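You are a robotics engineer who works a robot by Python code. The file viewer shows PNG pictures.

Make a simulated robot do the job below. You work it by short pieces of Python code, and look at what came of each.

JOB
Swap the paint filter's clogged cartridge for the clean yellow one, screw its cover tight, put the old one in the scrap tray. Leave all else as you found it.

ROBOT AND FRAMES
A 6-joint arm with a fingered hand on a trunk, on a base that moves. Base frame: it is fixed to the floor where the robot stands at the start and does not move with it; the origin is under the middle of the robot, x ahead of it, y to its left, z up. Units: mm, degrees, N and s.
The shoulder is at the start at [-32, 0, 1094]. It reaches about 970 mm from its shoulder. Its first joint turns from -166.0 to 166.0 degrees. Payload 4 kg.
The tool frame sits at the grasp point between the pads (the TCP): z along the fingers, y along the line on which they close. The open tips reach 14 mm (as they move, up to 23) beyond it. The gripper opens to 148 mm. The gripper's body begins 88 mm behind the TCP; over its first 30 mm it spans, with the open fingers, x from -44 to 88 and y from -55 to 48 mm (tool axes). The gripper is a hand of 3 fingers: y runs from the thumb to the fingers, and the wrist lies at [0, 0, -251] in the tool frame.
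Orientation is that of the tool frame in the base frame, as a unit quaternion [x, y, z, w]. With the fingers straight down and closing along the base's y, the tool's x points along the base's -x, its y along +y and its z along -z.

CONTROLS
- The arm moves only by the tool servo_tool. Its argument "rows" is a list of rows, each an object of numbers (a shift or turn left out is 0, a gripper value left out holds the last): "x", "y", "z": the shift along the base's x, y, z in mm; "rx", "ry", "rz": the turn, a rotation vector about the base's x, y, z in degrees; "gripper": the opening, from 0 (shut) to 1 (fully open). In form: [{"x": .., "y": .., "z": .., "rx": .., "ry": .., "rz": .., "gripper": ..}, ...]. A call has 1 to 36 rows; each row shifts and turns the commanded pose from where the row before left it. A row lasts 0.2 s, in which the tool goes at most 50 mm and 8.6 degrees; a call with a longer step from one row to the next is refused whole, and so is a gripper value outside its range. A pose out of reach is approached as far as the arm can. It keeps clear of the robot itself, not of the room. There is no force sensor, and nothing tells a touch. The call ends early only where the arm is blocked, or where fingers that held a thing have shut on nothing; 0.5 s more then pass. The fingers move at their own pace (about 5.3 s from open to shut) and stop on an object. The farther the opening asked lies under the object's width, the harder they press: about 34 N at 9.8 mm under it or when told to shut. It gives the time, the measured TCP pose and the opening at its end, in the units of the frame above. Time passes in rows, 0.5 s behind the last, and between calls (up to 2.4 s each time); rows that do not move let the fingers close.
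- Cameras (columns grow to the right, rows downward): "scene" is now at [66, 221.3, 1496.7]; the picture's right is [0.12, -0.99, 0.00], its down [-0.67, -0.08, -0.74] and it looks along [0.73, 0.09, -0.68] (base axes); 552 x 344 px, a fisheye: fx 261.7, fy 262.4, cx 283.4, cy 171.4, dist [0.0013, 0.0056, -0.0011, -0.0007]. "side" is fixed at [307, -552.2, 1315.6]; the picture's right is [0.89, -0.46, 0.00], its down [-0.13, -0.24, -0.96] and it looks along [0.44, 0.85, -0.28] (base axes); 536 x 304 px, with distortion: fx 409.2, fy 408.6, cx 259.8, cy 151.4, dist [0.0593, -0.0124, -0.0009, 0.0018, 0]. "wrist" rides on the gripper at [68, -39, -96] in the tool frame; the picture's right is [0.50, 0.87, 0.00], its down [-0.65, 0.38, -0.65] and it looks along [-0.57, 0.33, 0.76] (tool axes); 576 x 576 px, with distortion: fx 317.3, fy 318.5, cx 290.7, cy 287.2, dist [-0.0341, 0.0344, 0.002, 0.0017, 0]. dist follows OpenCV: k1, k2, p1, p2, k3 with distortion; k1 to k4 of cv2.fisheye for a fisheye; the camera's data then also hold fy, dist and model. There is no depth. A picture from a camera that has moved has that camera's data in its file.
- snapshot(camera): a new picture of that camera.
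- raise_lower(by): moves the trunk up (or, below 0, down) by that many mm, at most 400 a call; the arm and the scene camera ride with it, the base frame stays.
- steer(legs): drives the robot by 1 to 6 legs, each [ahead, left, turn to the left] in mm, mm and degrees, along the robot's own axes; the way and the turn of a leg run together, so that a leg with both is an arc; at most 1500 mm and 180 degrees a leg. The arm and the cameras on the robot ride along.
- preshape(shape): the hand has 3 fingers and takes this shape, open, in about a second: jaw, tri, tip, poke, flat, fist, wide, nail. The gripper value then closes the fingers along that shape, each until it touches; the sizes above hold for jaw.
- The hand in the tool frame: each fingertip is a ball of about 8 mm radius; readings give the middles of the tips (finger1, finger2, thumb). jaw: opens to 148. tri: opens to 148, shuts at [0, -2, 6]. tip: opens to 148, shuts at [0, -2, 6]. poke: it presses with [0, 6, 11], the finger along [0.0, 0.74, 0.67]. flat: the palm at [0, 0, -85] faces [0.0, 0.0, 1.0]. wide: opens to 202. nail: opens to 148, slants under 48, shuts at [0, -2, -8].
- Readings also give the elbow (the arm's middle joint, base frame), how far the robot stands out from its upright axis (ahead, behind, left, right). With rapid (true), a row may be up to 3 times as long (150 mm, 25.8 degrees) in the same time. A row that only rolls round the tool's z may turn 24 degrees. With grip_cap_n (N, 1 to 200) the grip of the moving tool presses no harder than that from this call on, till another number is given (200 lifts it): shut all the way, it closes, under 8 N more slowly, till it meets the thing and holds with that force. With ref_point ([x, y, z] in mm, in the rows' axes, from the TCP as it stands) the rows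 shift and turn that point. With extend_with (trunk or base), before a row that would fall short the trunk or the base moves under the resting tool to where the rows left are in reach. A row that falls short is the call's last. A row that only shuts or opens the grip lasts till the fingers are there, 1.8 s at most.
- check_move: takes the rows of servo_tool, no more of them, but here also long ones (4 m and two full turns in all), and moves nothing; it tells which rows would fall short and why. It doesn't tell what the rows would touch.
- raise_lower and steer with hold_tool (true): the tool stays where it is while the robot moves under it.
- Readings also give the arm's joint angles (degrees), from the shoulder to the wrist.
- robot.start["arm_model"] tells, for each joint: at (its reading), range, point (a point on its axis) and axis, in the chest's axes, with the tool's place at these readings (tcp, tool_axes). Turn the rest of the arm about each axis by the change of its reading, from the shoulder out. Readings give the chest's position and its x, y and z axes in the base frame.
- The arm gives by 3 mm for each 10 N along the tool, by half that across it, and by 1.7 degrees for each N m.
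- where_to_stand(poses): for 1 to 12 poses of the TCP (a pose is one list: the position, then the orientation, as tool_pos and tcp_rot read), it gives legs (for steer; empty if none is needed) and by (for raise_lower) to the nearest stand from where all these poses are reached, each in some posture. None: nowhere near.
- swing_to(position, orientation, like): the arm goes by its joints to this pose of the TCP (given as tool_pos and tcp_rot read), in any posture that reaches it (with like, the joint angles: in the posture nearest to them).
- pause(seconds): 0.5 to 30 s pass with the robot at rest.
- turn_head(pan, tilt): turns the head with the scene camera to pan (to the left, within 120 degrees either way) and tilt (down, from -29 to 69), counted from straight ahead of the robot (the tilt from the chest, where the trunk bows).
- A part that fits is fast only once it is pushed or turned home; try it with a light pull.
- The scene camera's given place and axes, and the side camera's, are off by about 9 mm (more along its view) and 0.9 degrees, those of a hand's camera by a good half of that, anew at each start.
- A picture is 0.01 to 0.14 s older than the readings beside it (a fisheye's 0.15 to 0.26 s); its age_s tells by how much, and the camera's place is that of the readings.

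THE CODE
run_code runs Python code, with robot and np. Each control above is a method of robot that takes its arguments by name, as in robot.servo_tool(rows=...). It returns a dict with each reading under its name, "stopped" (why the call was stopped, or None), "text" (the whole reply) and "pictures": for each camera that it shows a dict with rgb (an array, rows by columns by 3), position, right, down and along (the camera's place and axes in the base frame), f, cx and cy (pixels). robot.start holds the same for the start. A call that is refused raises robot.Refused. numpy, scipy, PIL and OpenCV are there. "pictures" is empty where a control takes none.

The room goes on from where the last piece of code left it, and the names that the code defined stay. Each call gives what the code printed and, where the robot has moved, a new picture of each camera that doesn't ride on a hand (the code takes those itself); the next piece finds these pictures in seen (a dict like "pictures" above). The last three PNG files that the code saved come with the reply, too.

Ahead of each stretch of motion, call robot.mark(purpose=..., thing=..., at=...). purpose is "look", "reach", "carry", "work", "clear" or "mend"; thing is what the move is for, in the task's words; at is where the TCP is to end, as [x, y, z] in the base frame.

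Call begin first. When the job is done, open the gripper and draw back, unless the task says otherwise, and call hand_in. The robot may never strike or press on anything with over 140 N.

Request:
begin()

```text
The code runs in /workdir/runs/start0.
clock: 0.0
tool_pos: [414.1, 75.7, 1192.4]
tcp_rot: [0.0, 1.0, 0.0, 0.0]
width: 148.0
shape: jaw
fingertips: [[70.8, 41.5, 6.8], [-71.9, 41.3, 5.9], [-0.1, -82.2, 6.4]]
joint angles: [-11.0, 1.4, 0.0, 88.2, -1.7, 81.6, -78.8]
elbow: [71.8, 11.5, 1456.1]
trunk travel left (down, up): [-246.0, 71.0]
robot x, y, heading: [3.2, -1.9, 0.1]
stands out: [496.0, 295.0, 331.0, 260.0]
chest position: [-61.5, -1.2, 1098.7]
chest axes: [[0.9876, 0.0, -0.1568], [0.0, 1.0, 0.0], [0.1568, 0.0, 0.9876]]
head pan, tilt: [7.0, 42.5]
at 0 s; pictures: scene, side
```

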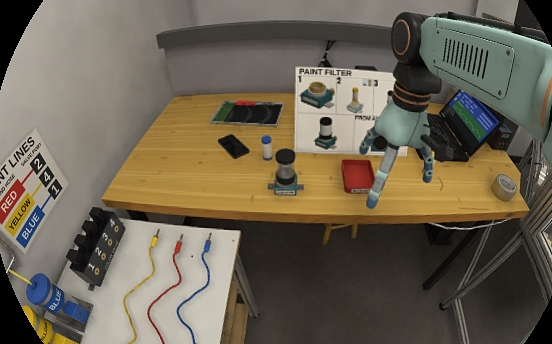

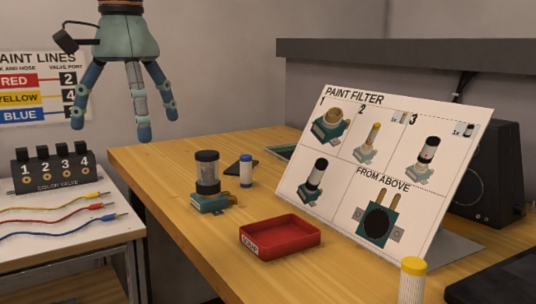

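```python
from PIL import Image
import cv2
print({k:v for k,v in robot.start.items() if k not in('pictures','text')})
def save(p,name,box=None,s=3):
    im=Image.fromarray(p['rgb'])
    if box: im=im.crop(box)
    im=im.resize((int(im.width*s),int(im.height*s)),Image.LANCZOS); im.save(name)
P=robot.start['pictures']
for k in P: print(k,{a:b for a,b in P[k].items() if a!='rgb'})
save(P['side'],'side.png',s=3)
save(P['scene'],'scene.png',s=3)
r=robot.snapshot(camera='wrist'); w0=r['pictures']['wrist']; save(w0,'w.png',s=2)
print({a:b for a,b in w0.items() if a!='rgb'})
```

```text
{'stopped': None, 'clock': 0.0, 'tool_pos': [414.1, 75.7, 1192.4], 'tcp_rot': [0.0, 1.0, 0.0, 0.0], 'width': 148.0, 'shape': 'jaw', 'fingertips': [[70.8, 41.5, 6.8], [-71.9, 41.3, 5.9], [-0.1, -82.2, 6.4]], 'joint angles': [-11.0, 1.4, 0.0, 88.2, -1.7, 81.6, -78.8], 'elbow': [71.8, 11.5, 1456.1], 'trunk travel left (down, up)': [-246.0, 71.0], 'robot x, y, heading': [3.2, -1.9, 0.1], 'stands out': [496.0, 295.0, 331.0, 260.0], 'chest position': [-61.5, -1.2, 1098.7], 'chest axes': [[0.9876, 0.0, -0.1568], [0.0, 1.0, 0.0], [0.1568, 0.0, 0.9876]], 'head pan, tilt': [7.0, 42.5], 'arm_model': {'at': [-10.99, 1.36, 0.0, 88.2, -1.74, 81.56, -78.84], 'range': [[-164.0, 164.0], [-84.0, 118.0], [0.0, 0.0], [2.0, 147.0], [-164.0, 164.0], [-115.0, 115.0], [-172.0, 172.0]], 'point': [[30.0, 0.0, -167.5], [30.0, 0.0, 0.0], [32.6, 0.5, 112.3], [76.1, 8.9, 373.4], [184.3, 30.0, 412.3], [415.0, 74.8, 414.1], [426.0, 74.8, 344.9]], 'axis': [[0.0, 0.0, -1.0], [-0.1906, 0.9817, 0.0], [0.0, 0.0, 0.0], [-0.1906, 0.9817, 0.0], [0.9816, 0.1906, 0.0077], [-0.1903, 0.9813, -0.0303], [0.1573, 0.0, -0.9876]], 'slides': [False, False, False, False, False, False, False], 'tcp': [454.4, 74.8, 166.5], 'tool_axes': [[-0.9876,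 0.0009, -0.1573], [0.0009, 1.0, 0.0002], [0.1573, 0.0, -0.9876]]}}
scene {'position': array([  66. ,  221.3, 1496.7]), 'right': array([ 0.1219, -0.9925,  0.    ]), 'down': array([-0.6703, -0.0823, -0.7375]), 'along': array([ 0.732 ,  0.0899, -0.6754]), 'f': 261.7, 'cx': 283.4, 'cy': 171.4, 'fy': 262.4, 'dist': array([ 0.0013,  0.0056, -0.0011, -0.0007]), 'model': 'fisheye', 'age_s': 0.186}
wrist {'position': array([ 344.8,   35.3, 1287.1]), 'right': array([-0.4984,  0.867 , -0.0015]), 'down': array([0.655 , 0.3777, 0.6543]), 'along': array([ 0.5679,  0.3252, -0.7562]), 'f': 317.3, 'cx': 290.7, 'cy': 287.2, 'fy': 318.5, 'dist': array([-0.0341,  0.0344,  0.002 ,  0.0017,  0.    ]), 'model': 'radial', 'age_s': 0.094}
side {'position': array([ 307. , -552.2, 1315.6]), 'right': array([ 0.8879, -0.4599,  0.    ]), 'down': array([-0.1267, -0.2446, -0.9613]), 'along': array([ 0.4421,  0.8536, -0.2754]), 'f': 409.2, 'cx': 259.8, 'cy': 151.4, 'fy': 408.6, 'dist': array([ 0.0593, -0.0124, -0.0009,  0.0018,  0.    ]), 'model': 'radial', 'age_s': 0.1}
{'position': array([ 344.8,   35.3, 1287.1]), 'right': array([-0.4984,  0.867 , -0.0015]), 'down': array([0.655 , 0.3777, 0.6543]), 'along': array([ 0.5679,  0.3252, -0.7562]), 'f': 317.3, 'cx': 290.7, 'cy': 287.2, 'fy': 318.5, 'dist': array([-0.0341,  0.0344,  0.002 ,  0.0017,  0.    ]), 'model': 'radial', 'age_s': 0.094}
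at 0 s; pictures: side.png, scene.png, w.png
```

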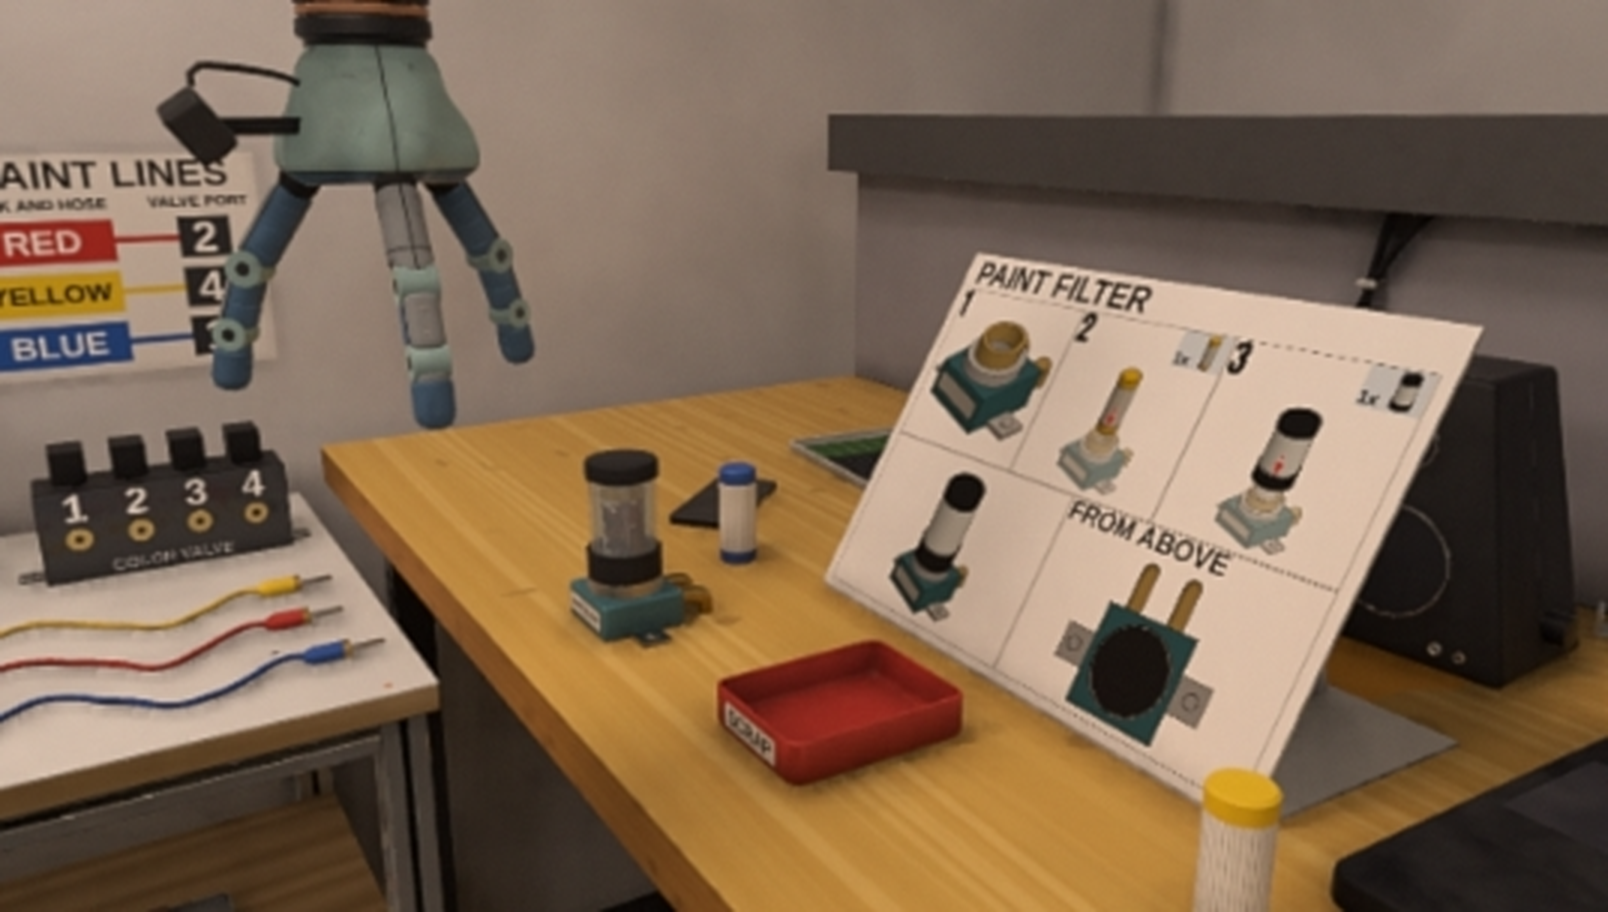

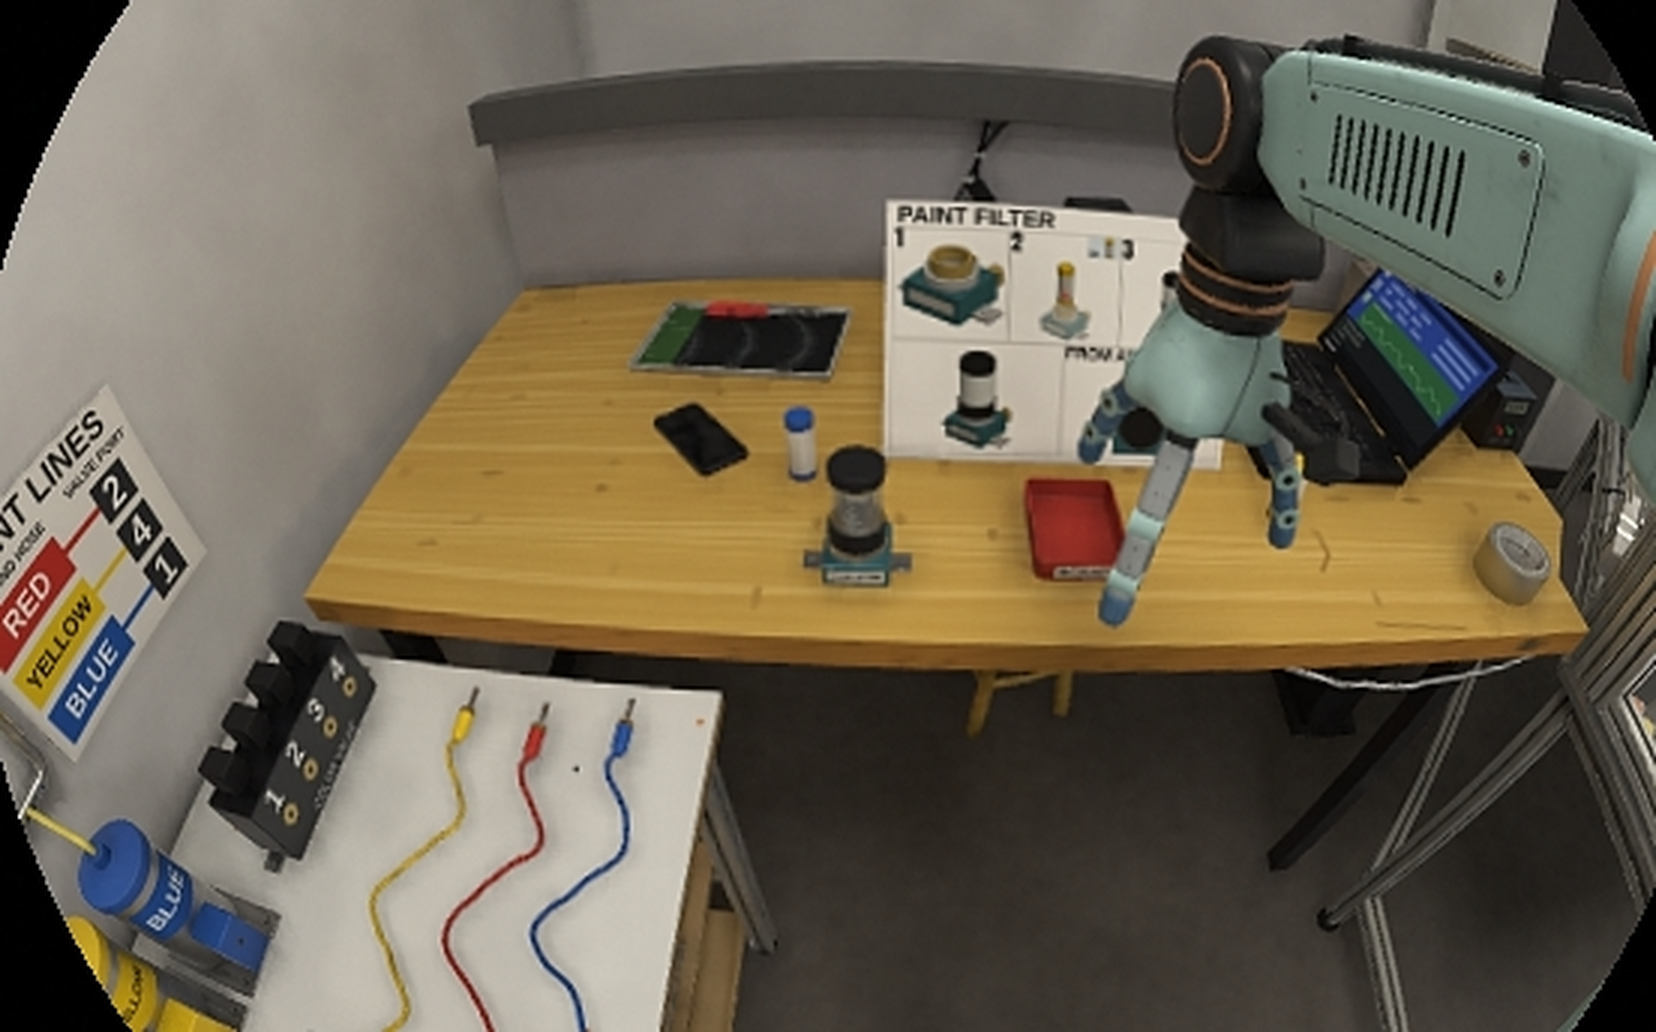

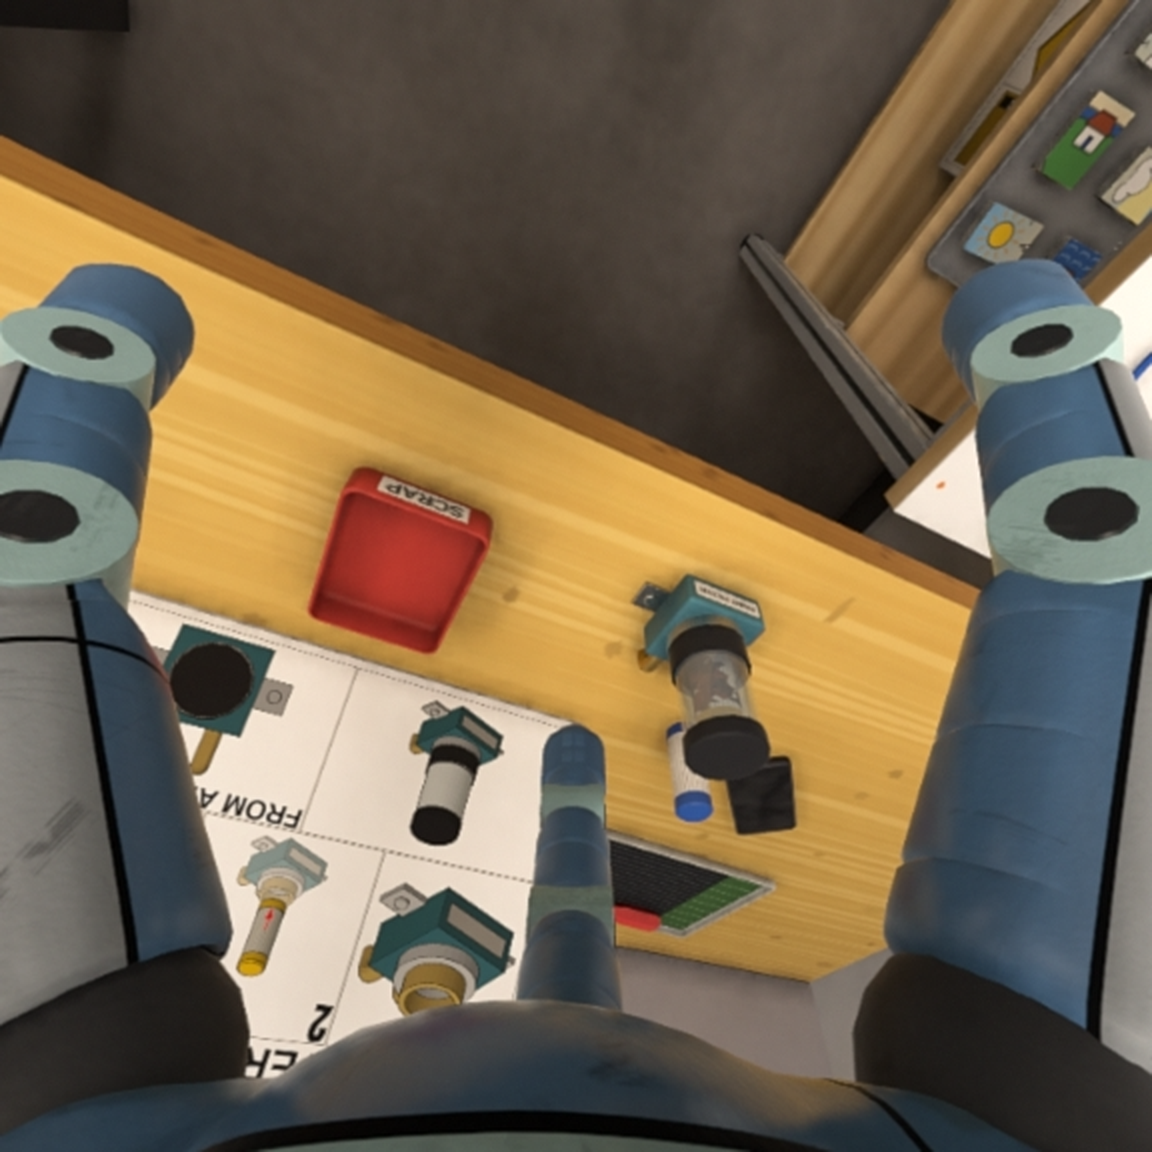

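```python
from scipy.spatial.transform import Rotation as R
def K(p): return np.array([[p['f'],0,p['cx']],[0,p['fy'],p['cy']],[0,0,1.]])
def Rc(p): return np.array([p['right'],p['down'],p['along']])
def ray(p,uv):
    a=np.array([[uv]],float)
    if p['model']=='fisheye': n=cv2.fisheye.undistortPoints(a,K(p),np.array(p['dist']))
    else: n=cv2.undistortPoints(a,K(p),np.array(p['dist']))
    d=Rc(p).T@np.r_[n.ravel(),1]
    return np.array(p['position'],float),d/np.linalg.norm(d)
def proj(p,X):
    X=np.atleast_2d(X).astype(float); c=(X-p['position'])@Rc(p).T
    if p['model']=='fisheye': u,_=cv2.fisheye.projectPoints(c[None],np.zeros(3),np.zeros(3),K(p),np.array(p['dist']))
    else: u,_=cv2.projectPoints(c,np.zeros(3),np.zeros(3),K(p),np.array(p['dist']))
    return u.reshape(-1,2)
def tri(*obs):
    A=np.zeros((3,3));b=np.zeros(3);rs=[ray(p,uv) for p,uv in obs]
    for o,d in rs:
        M=np.eye(3)-np.outer(d,d);A+=M;b+=M@o
    X=np.linalg.solve(A,b)
    return X.round(1),[round(float(np.linalg.norm(np.cross(X-o,d))),1) for o,d in rs]
def onz(p,uv,z):
    o,d=ray(p,uv); return (o+d*(z-o[2])/d[2]).round(1)
S0=P['scene'];D0=P['side']
def u(x,y,s): return ((x+.5)/s-.5,(y+.5)/s-.5)
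print('cover top',tri((S0,u(856,463,3)),(D0,u(621,460,3)),(w0,u(727,752,2))))
print('blue top',tri((S0,u(798,415,3)),(D0,u(737,468,3)),(w0,u(694,808,2))))
print('tray fl',tri((S0,u(1035,565,3)),(D0,u(721,684,3)),(w0,u(490,523,2))))
print('tray bl',tri((S0,u(1027,481,3)),(D0,u(877,642,3)),(w0,u(436,650,2))))
print('poster bl',tri((S0,u(884,457,3)),(D0,u(826,580,3))))
print('table corner',tri((S0,u(305,597,3)),(D0,u(323,448,3))))
print('tab',tri((S0,u(901,561,3)),(D0,u(653,637,3)),(w0,u(650,597,2))))
print('yellow',tri((S0,u(1297,461,3)),(D0,u(1242,785,3))))
save(D0,'a.png',(290,80,500,270),7)
save(w0,'b.png',(70,290,280,520),6)
save(D0,'c.png',(170,135,280,225),10)
```

```text
cover top (array([ 603.7,  284.7, 1059.6]), [3.3, 2.5, 5.4])
blue top (array([ 735.2,  362.7, 1013.5]), [3.2, 3.6, 6.5])
tray fl (array([599.8, 106.4, 952.6]), [4.7, 5.6, 10.1])
tray bl (array([724.4, 114.1, 955.8]), [5.3, 2.7, 7.6])
poster bl (array([775.3, 270.4, 937.3]), [0.1, 0.1])
table corner (array([466.1, 886.7, 936.2]), [1.0, 1.0])
tab (array([608.4, 240.2, 934.8]), [4.5, 2.4, 5.7])
yellow (array([ 733.9, -196.4, 1012.9]), [3.7, 3.7])
at 0 s; pictures: a.png, b.png, c.png
```

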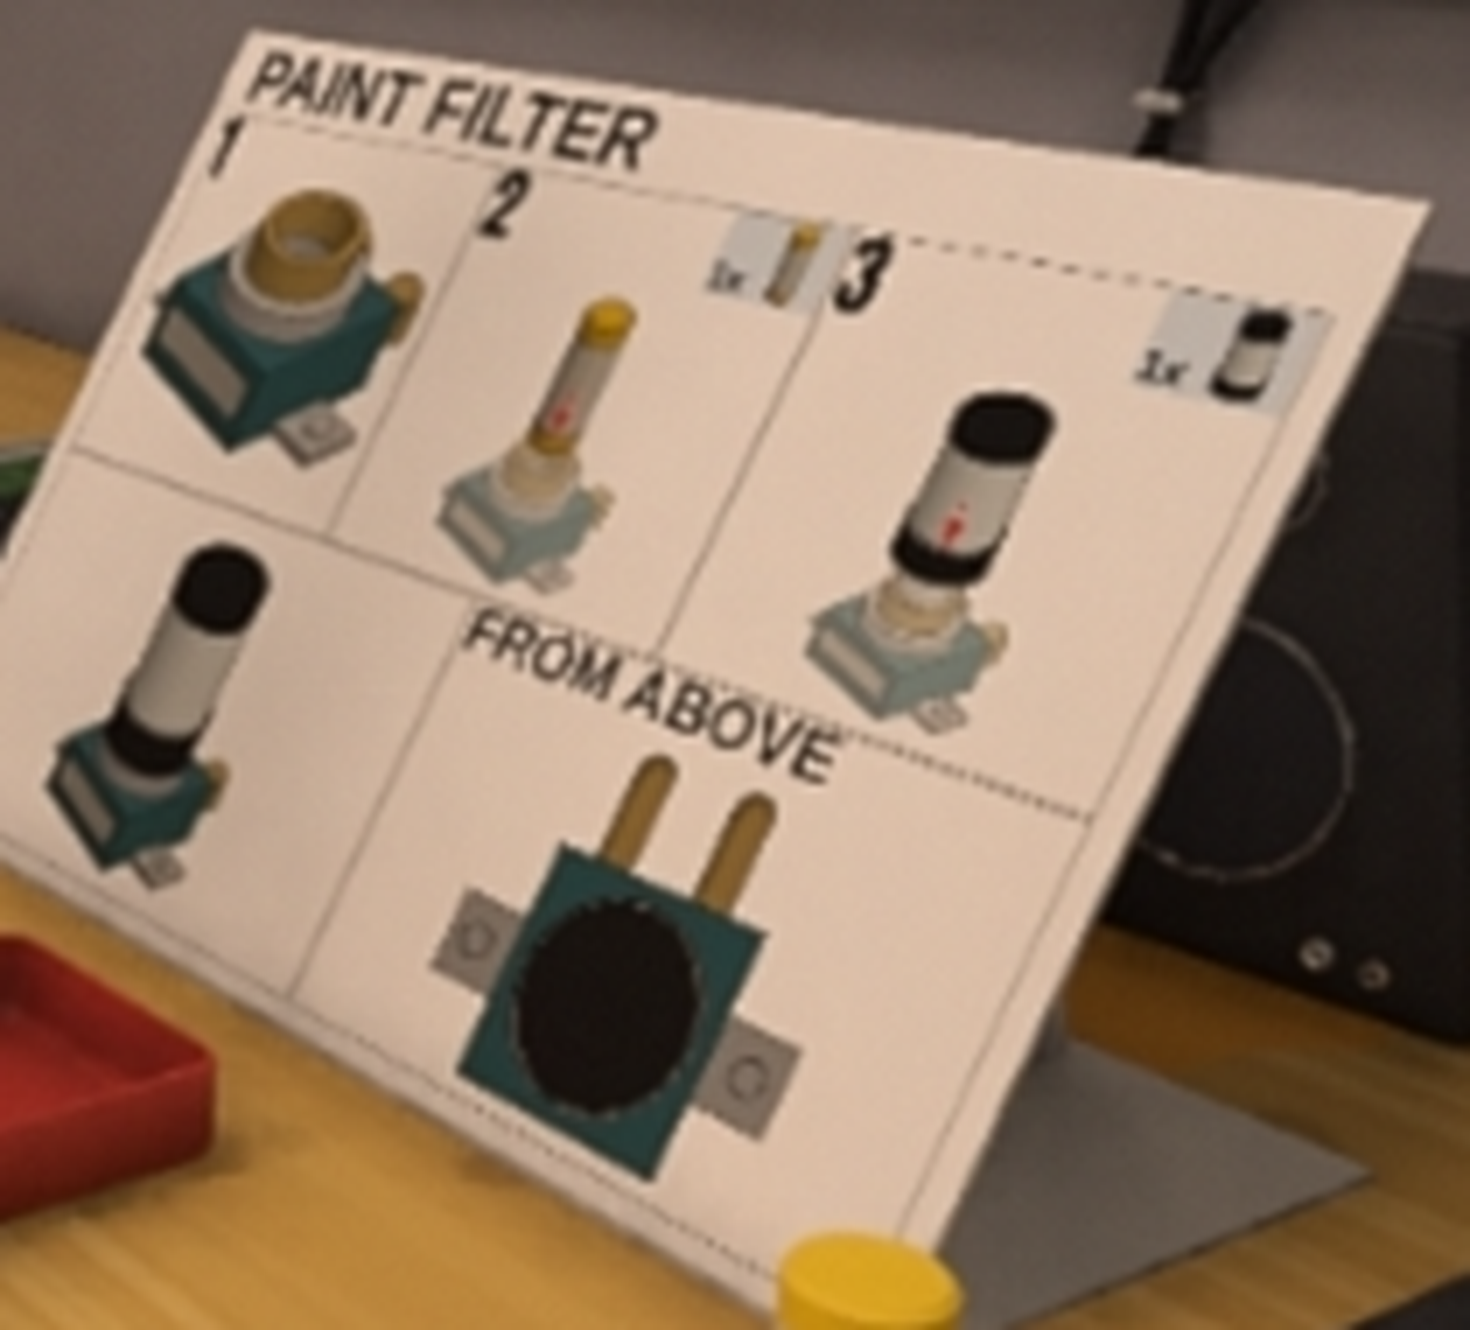

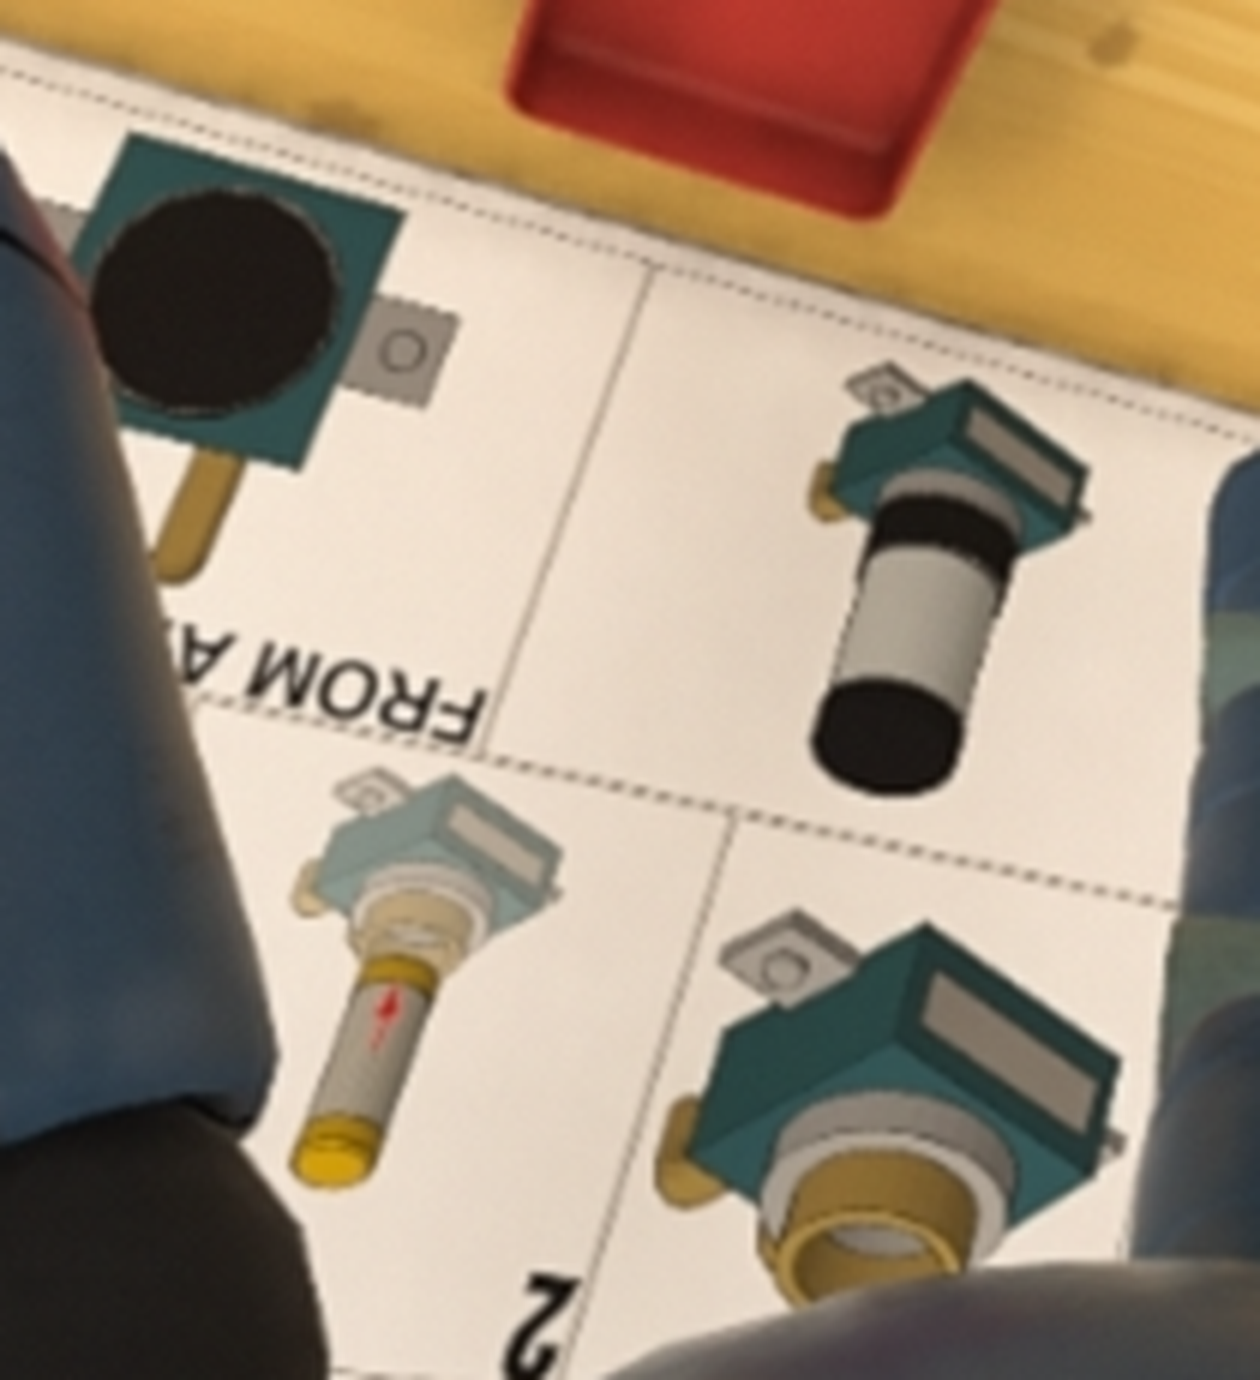

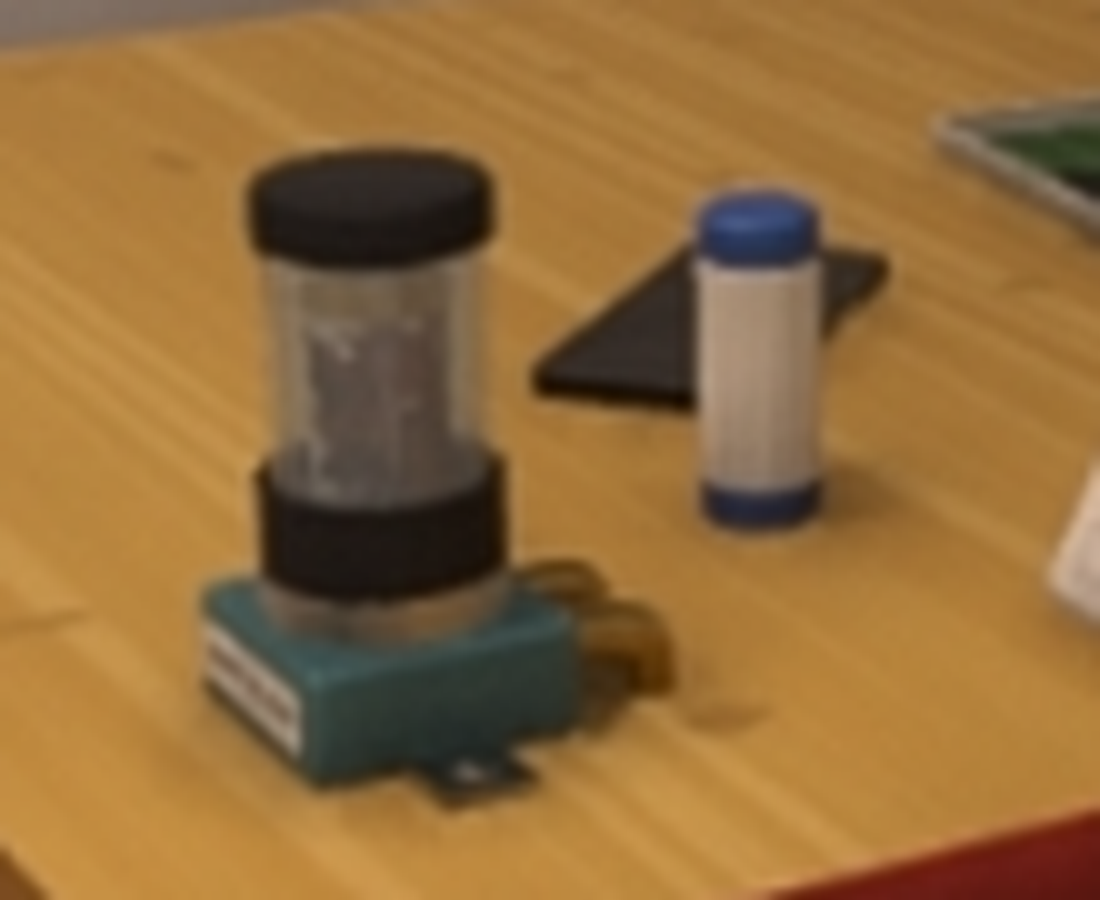

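```python
print('white corner',tri((S0,u(722,692,3)),(D0,u(438,682,3)),(w0,u(888,508,2))))
X,_=tri((S0,u(722,692,3)),(D0,u(438,682,3)))
print(X,onz(S0,u(660,1030,3),X[2]))
for q in [(305,597),(800,640),(1100,645),(1585,630)]: print('edge',onz(S0,u(*q,3),932))
for q in [(884,457),(1220,468),(1300,483),(1403,482),(1255,455)]: print('poster/laptop',onz(S0,u(*q,3),932))
print('poster tl',tri((S0,u(886,200,3)),(D0,u(977,254,3))))
for q in [(1335,872),(1608,740),(1240,820),(1455,743)]: print('side',onz(D0,u(*q,3),935))
q0=[0,1,0,0]
poses=[[604,285,1060]+q0,[604,285,1180]+q0,[734,-196,1010]+q0,[734,-196,1130]+q0,[660,60,1010]+q0]
r=robot.where_to_stand(poses=poses);print(r['text'])
```

```text
white corner (array([482.1, 401.1, 857.5]), [4.2, 2.3, 3.7])
[484.5 401.2 856.6] [153.3 382.2 856.6]
edge [467.9 890.8 932. ]
edge [504.9 322.4 932. ]
edge [528.3  43.4 932. ]
edge [ 579.  -644.8  932. ]
poster/laptop [781.7 270.8 932. ]
poster/laptop [ 819.5 -146.7  932. ]
poster/laptop [ 806.5 -258.   932. ]
poster/laptop [ 835.3 -438.3  932. ]
poster/laptop [ 855.4 -206.6  932. ]
poster tl (array([ 924.5,  286.8, 1193.2]), [1.6, 1.6])
side [ 813.  -189.9  935. ]
side [1075.  -168.7  935. ]
side [ 806.7 -134.7  935. ]
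side [ 989.1 -131.   935. ]
legs: [[300.0, 0.0, 0.0]]
by: 0.0
at 0 s; pictures: scene, side
```

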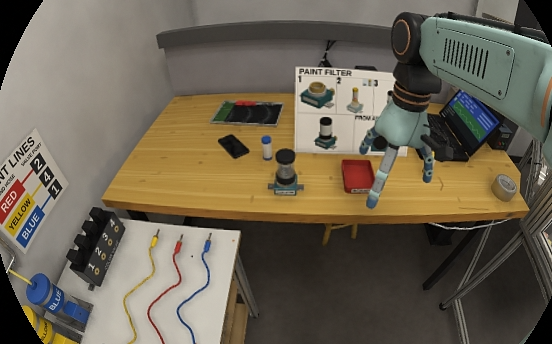

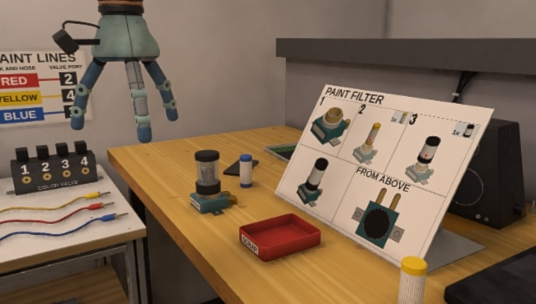

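```python
p0=np.array(robot.start['tool_pos'])
for dx in (150,180):
    for T in [[604,285,1060],[604,285,1180],[734,-196,1010],[734,-196,1130]]:
        d=np.array(T)-[dx,0,0]-p0
        r=robot.check_move(rows=[dict(x=d[0],y=d[1],z=d[2])]);print(dx,T,r['text'])
```

```text
150 [604, 285, 1060] every row is in reach
fingertips at the last pose, as now bent (base frame): [[383.0, 325.0, 1054.0], [525.0, 325.0, 1054.0], [454.0, 202.0, 1054.0]]
150 [604, 285, 1180] every row is in reach
fingertips at the last pose, as now bent (base frame): [[383.0, 325.0, 1174.0], [525.0, 325.0, 1174.0], [454.0, 202.0, 1174.0]]
150 [734, -196, 1010] every row is in reach
fingertips at the last pose, as now bent (base frame): [[513.0, -156.0, 1004.0], [655.0, -156.0, 1004.0], [584.0, -279.0, 1004.0]]
150 [734, -196, 1130] every row is in reach
fingertips at the last pose, as now bent (base frame): [[513.0, -156.0, 1124.0], [655.0, -156.0, 1124.0], [584.0, -279.0, 1124.0]]
180 [604, 285, 1060] every row is in reach
fingertips at the last pose, as now bent (base frame): [[353.0, 325.0, 1054.0], [495.0, 325.0, 1054.0], [424.0, 202.0, 1054.0]]
180 [604, 285, 1180] every row is in reach
fingertips at the last pose, as now bent (base frame): [[353.0, 325.0, 1174.0], [495.0, 325.0, 1174.0], [424.0, 202.0, 1174.0]]
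180 [734, -196, 1010] every row is in reach
fingertips at the last pose, as now bent (base frame): [[483.0, -156.0, 1004.0], [625.0, -156.0, 1004.0], [554.0, -279.0, 1004.0]]
180 [734, -196, 1130] every row is in reach
fingertips at the last pose, as now bent (base frame): [[483.0, -156.0, 1124.0], [625.0, -156.0, 1124.0], [554.0, -279.0, 1124.0]]
at 0 s; pictures: scene, side
```

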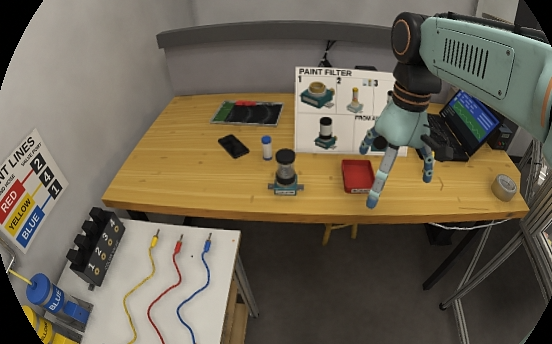

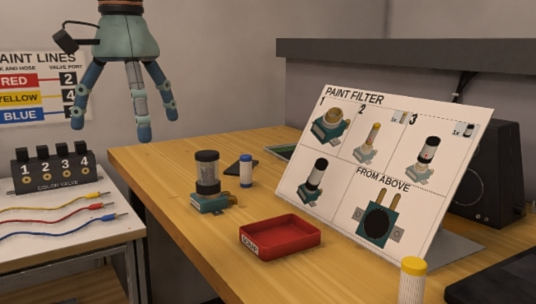

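```python
LOG=[]
def st(r):
    global last
    last=r
    print({k:r.get(k) for k in ['stopped','clock','tool_pos','tcp_rot','width','fingertips','joint angles','robot x, y, heading','chest position']})
def snap(name=None,s=2):
    r=robot.snapshot(camera='wrist');p=r['pictures']['wrist']
    p['tp']=np.array(r.get('tool_pos',last['tool_pos']));p['tq']=np.array(r.get('tcp_rot',last['tcp_rot']))
    LOG.append(p)
    if name: save(p,name,s=s)
    print('wrist pic',len(LOG)-1,p['tp'],p['tq'],p['position'])
    return p
w0['tp']=p0;w0['tq']=np.array(q0,float);LOG.append(w0)
robot.mark(purpose='reach',thing="paint filter's cover",at=[584,76,1192])
r=robot.steer(legs=[[170,0,0]]);st(r);print(r['text'])
w1=snap('w.png')
```

```text
{'stopped': None, 'clock': 2.0, 'tool_pos': [584.3, 75.0, 1192.4], 'tcp_rot': [-0.001, 1.0, 0.0, 0.0], 'width': 148.0, 'fingertips': [[70.8, 41.5, 6.8], [-71.9, 41.3, 5.9], [-0.1, -82.2, 6.4]], 'joint angles': [-11.0, 1.4, 0.0, 88.2, -1.7, 81.6, -78.8], 'robot x, y, heading': [173.9, -2.4, 0.5], 'chest position': [109.4, -0.7, 1098.1]}
clock: 2.0
tool_pos: [584.3, 75.0, 1192.4]
tcp_rot: [-0.001, 1.0, 0.0, 0.0]
width: 148.0
shape: jaw
fingertips: [[70.8, 41.5, 6.8], [-71.9, 41.3, 5.9], [-0.1, -82.2, 6.4]]
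joint angles: [-11.0, 1.4, 0.0, 88.2, -1.7, 81.6, -78.8]
elbow: [246.7, 8.9, 1458.1]
trunk travel left (down, up): [-246.0, 71.0]
robot x, y, heading: [173.9, -2.4, 0.5]
stands out: [496.0, 295.0, 331.0, 260.0]
chest position: [109.4, -0.7, 1098.1]
chest axes: [[0.9877, 0.0014, -0.1564], [-0.0014, 1.0, 0.0], [0.1564, 0.0002, 0.9877]]
head pan, tilt: [7.0, 42.5]
wrist pic 1 [ 584.3   75.  1192.4] [-0.001  1.     0.     0.   ] [ 516.5   36.5 1287.9]
at 2 s; pictures: scene, side, w.png
```

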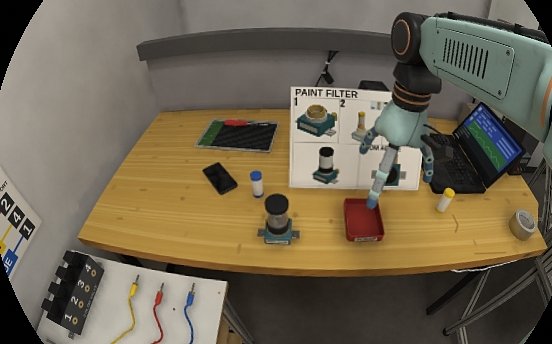

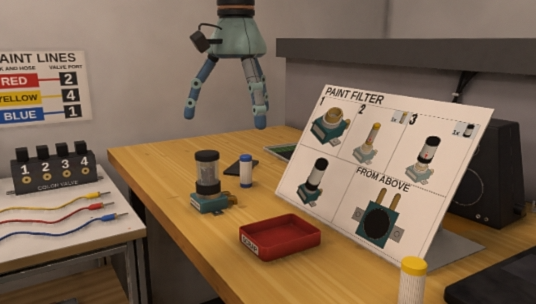

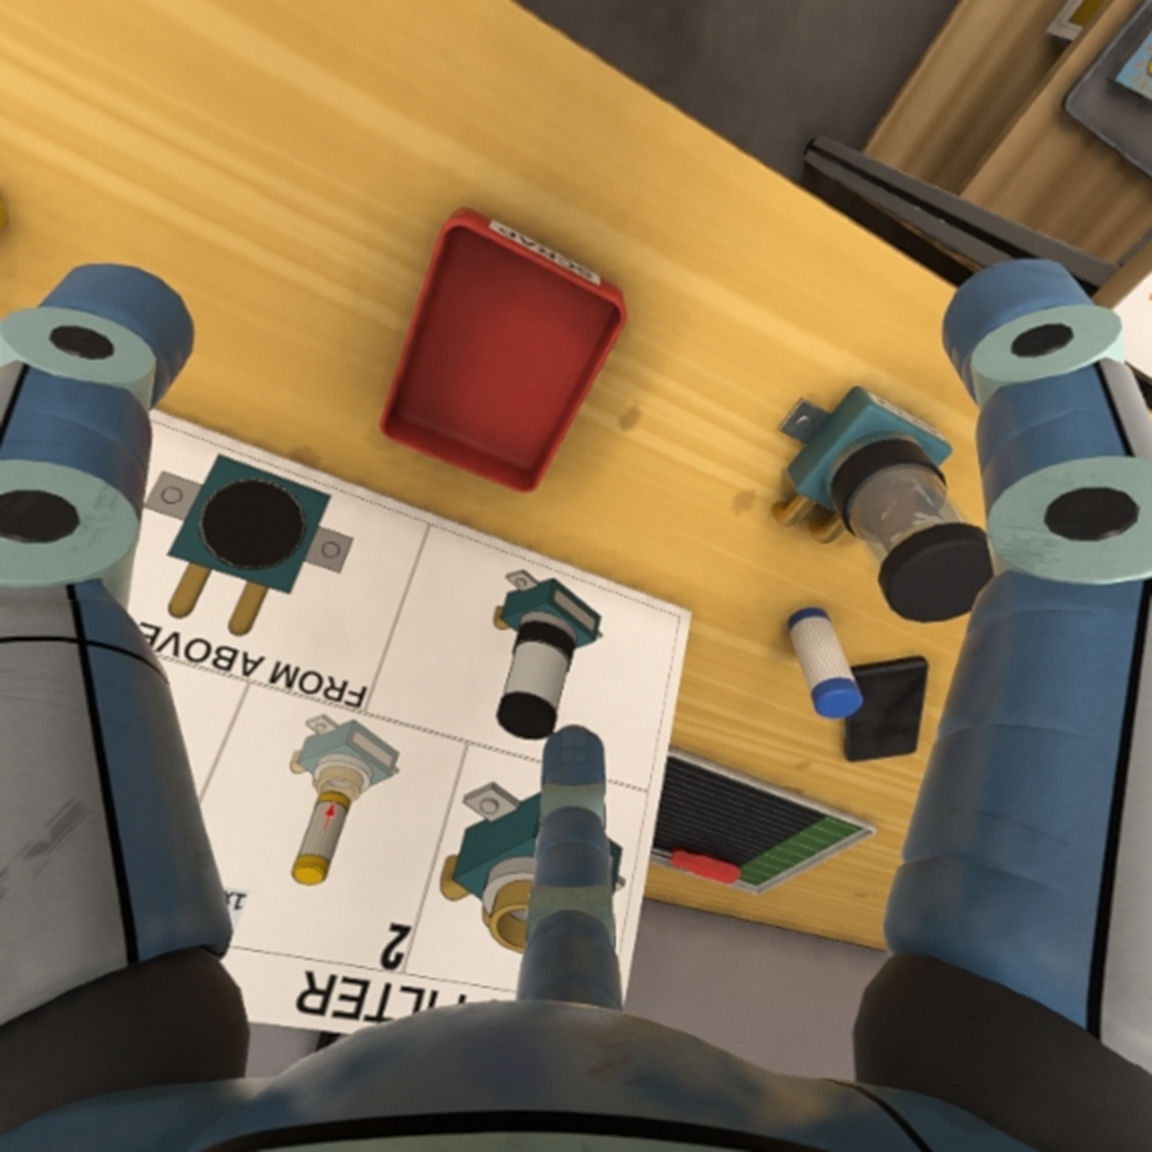

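```python
S1=seen['scene']
cmd=dict(p=np.array(last['tool_pos'],float),yaw=0.1,g=1.0)
def mkrows(way,v=40,w=8.4):
    rows=[];c=dict(cmd)
    for wp in way:
        p=np.array(wp.get('p',c['p']),float);yaw=wp.get('yaw',c['yaw']);g=wp.get('g',c['g'])
        d=p-c['p'];dy=yaw-c['yaw']
        n=max(wp.get('n',1),int(np.ceil(np.linalg.norm(d)/wp.get('v',v))),int(np.ceil(abs(dy)/wp.get('w',w))))
        for i in range(n):
            row=dict(x=d[0]/n,y=d[1]/n,z=d[2]/n,rz=dy/n)
            if g!=c['g']: row['gripper']=c['g']+(g-c['g'])*(i+1)/n
            rows.append({k:float(x) for k,x in row.items()})
        c=dict(p=p,yaw=yaw,g=g)
    return rows,c
def yawof(q):
    M=(R.from_quat(q)*R.from_quat([0,1,0,0]).inv())
    return M.as_euler('zyx',degrees=True).round(2)
def go(way,**kw):
    global cmd
    rows,c=mkrows(way)
    r=robot.servo_tool(rows=rows,**kw);cmd=c;st(r);print('cmd',cmd,'yaw/tilt',yawof(r['tcp_rot']),len(rows),'rows')
    return r
robot.mark(purpose='reach',thing="paint filter's cover",at=[604,285,1112])
r=go([dict(p=[595,190,1160],yaw=-110,g=.85)]);print(r['text'],list(r['pictures']))
snap('w2.png')
r=go([dict(p=[604,285,1112],yaw=-222,g=.7)])
snap('w3.png');
```

```text
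{'stopped': None, 'clock': 5.2, 'tool_pos': [598.7, 188.6, 1159.5], 'tcp_rot': [0.82, 0.572, 0.0, -0.001], 'width': 124.5, 'fingertips': [[61.9, 35.7, 6.4], [-61.0, 34.6, 6.4], [0.0, -70.7, 6.2]], 'joint angles': [-25.1, 9.1, 0.0, 83.8, -3.7, 78.9, 45.8], 'robot x, y, heading': [174.2, -2.4, 0.5], 'chest position': [110.6, 0.5, 1100.3]}
cmd {'p': array([ 595.,  190., 1160.]), 'yaw': -110, 'g': 0.85} yaw/tilt [-1.102e+02  7.000e-02  9.000e-02] 14 rows
clock: 5.2
tool_pos: [598.7, 188.6, 1159.5]
tcp_rot: [0.82, 0.572, 0.0, -0.001]
width: 124.5
shape: jaw
fingertips: [[61.9, 35.7, 6.4], [-61.0, 34.6, 6.4], [0.0, -70.7, 6.2]]
joint angles: [-25.1, 9.1, 0.0, 83.8, -3.7, 78.9, 45.8]
elbow: [286.6, 41.8, 1441.1]
joints allow a turn about the tool's z of: [120.0, -210.0]
trunk travel left (down, up): [-246.0, 71.0]
robot x, y, heading: [174.2, -2.4, 0.5]
stands out: [496.0, 295.0, 331.0, 260.0]
chest position: [110.6, 0.5, 1100.3]
chest axes: [[0.9876, 0.0014, -0.1568], [-0.0014, 1.0, 0.0001], [0.1568, 0.0002, 0.9876]]
head pan, tilt: [7.0, 42.5] []
wrist pic 2 [ 598.7  188.6 1159.5] [ 0.82   0.572  0.    -0.001] [ 583.5  265.5 1253.7]
{'stopped': None, 'clock': 8.3, 'tool_pos': [604.6, 286.9, 1112.3], 'tcp_rot': [0.933, -0.36, 0.001, 0.001], 'width': 103.4, 'fingertips': [[52.7, 29.7, 5.5], [-52.3, 29.6, 5.9], [-0.4, -59.4, 6.6]], 'joint angles': [-34.4, 18.9, 0.0, 77.9, -5.3, 75.7, 167.7], 'robot x, y, heading': [174.2, -2.4, 0.5], 'chest position': [110.5, 0.8, 1100.3]}
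cmd {'p': array([ 604.,  285., 1112.]), 'yaw': -222, 'g': 0.7} yaw/tilt [ 1.378e+02 -7.000e-02 -1.500e-01] 14 rows
wrist pic 3 [ 604.6  286.9 1112.3] [ 0.933 -0.36   0.001  0.001] [ 681.8  269.5 1206.9]
at 8 s; pictures: scene, side, w2.png, w3.png
```

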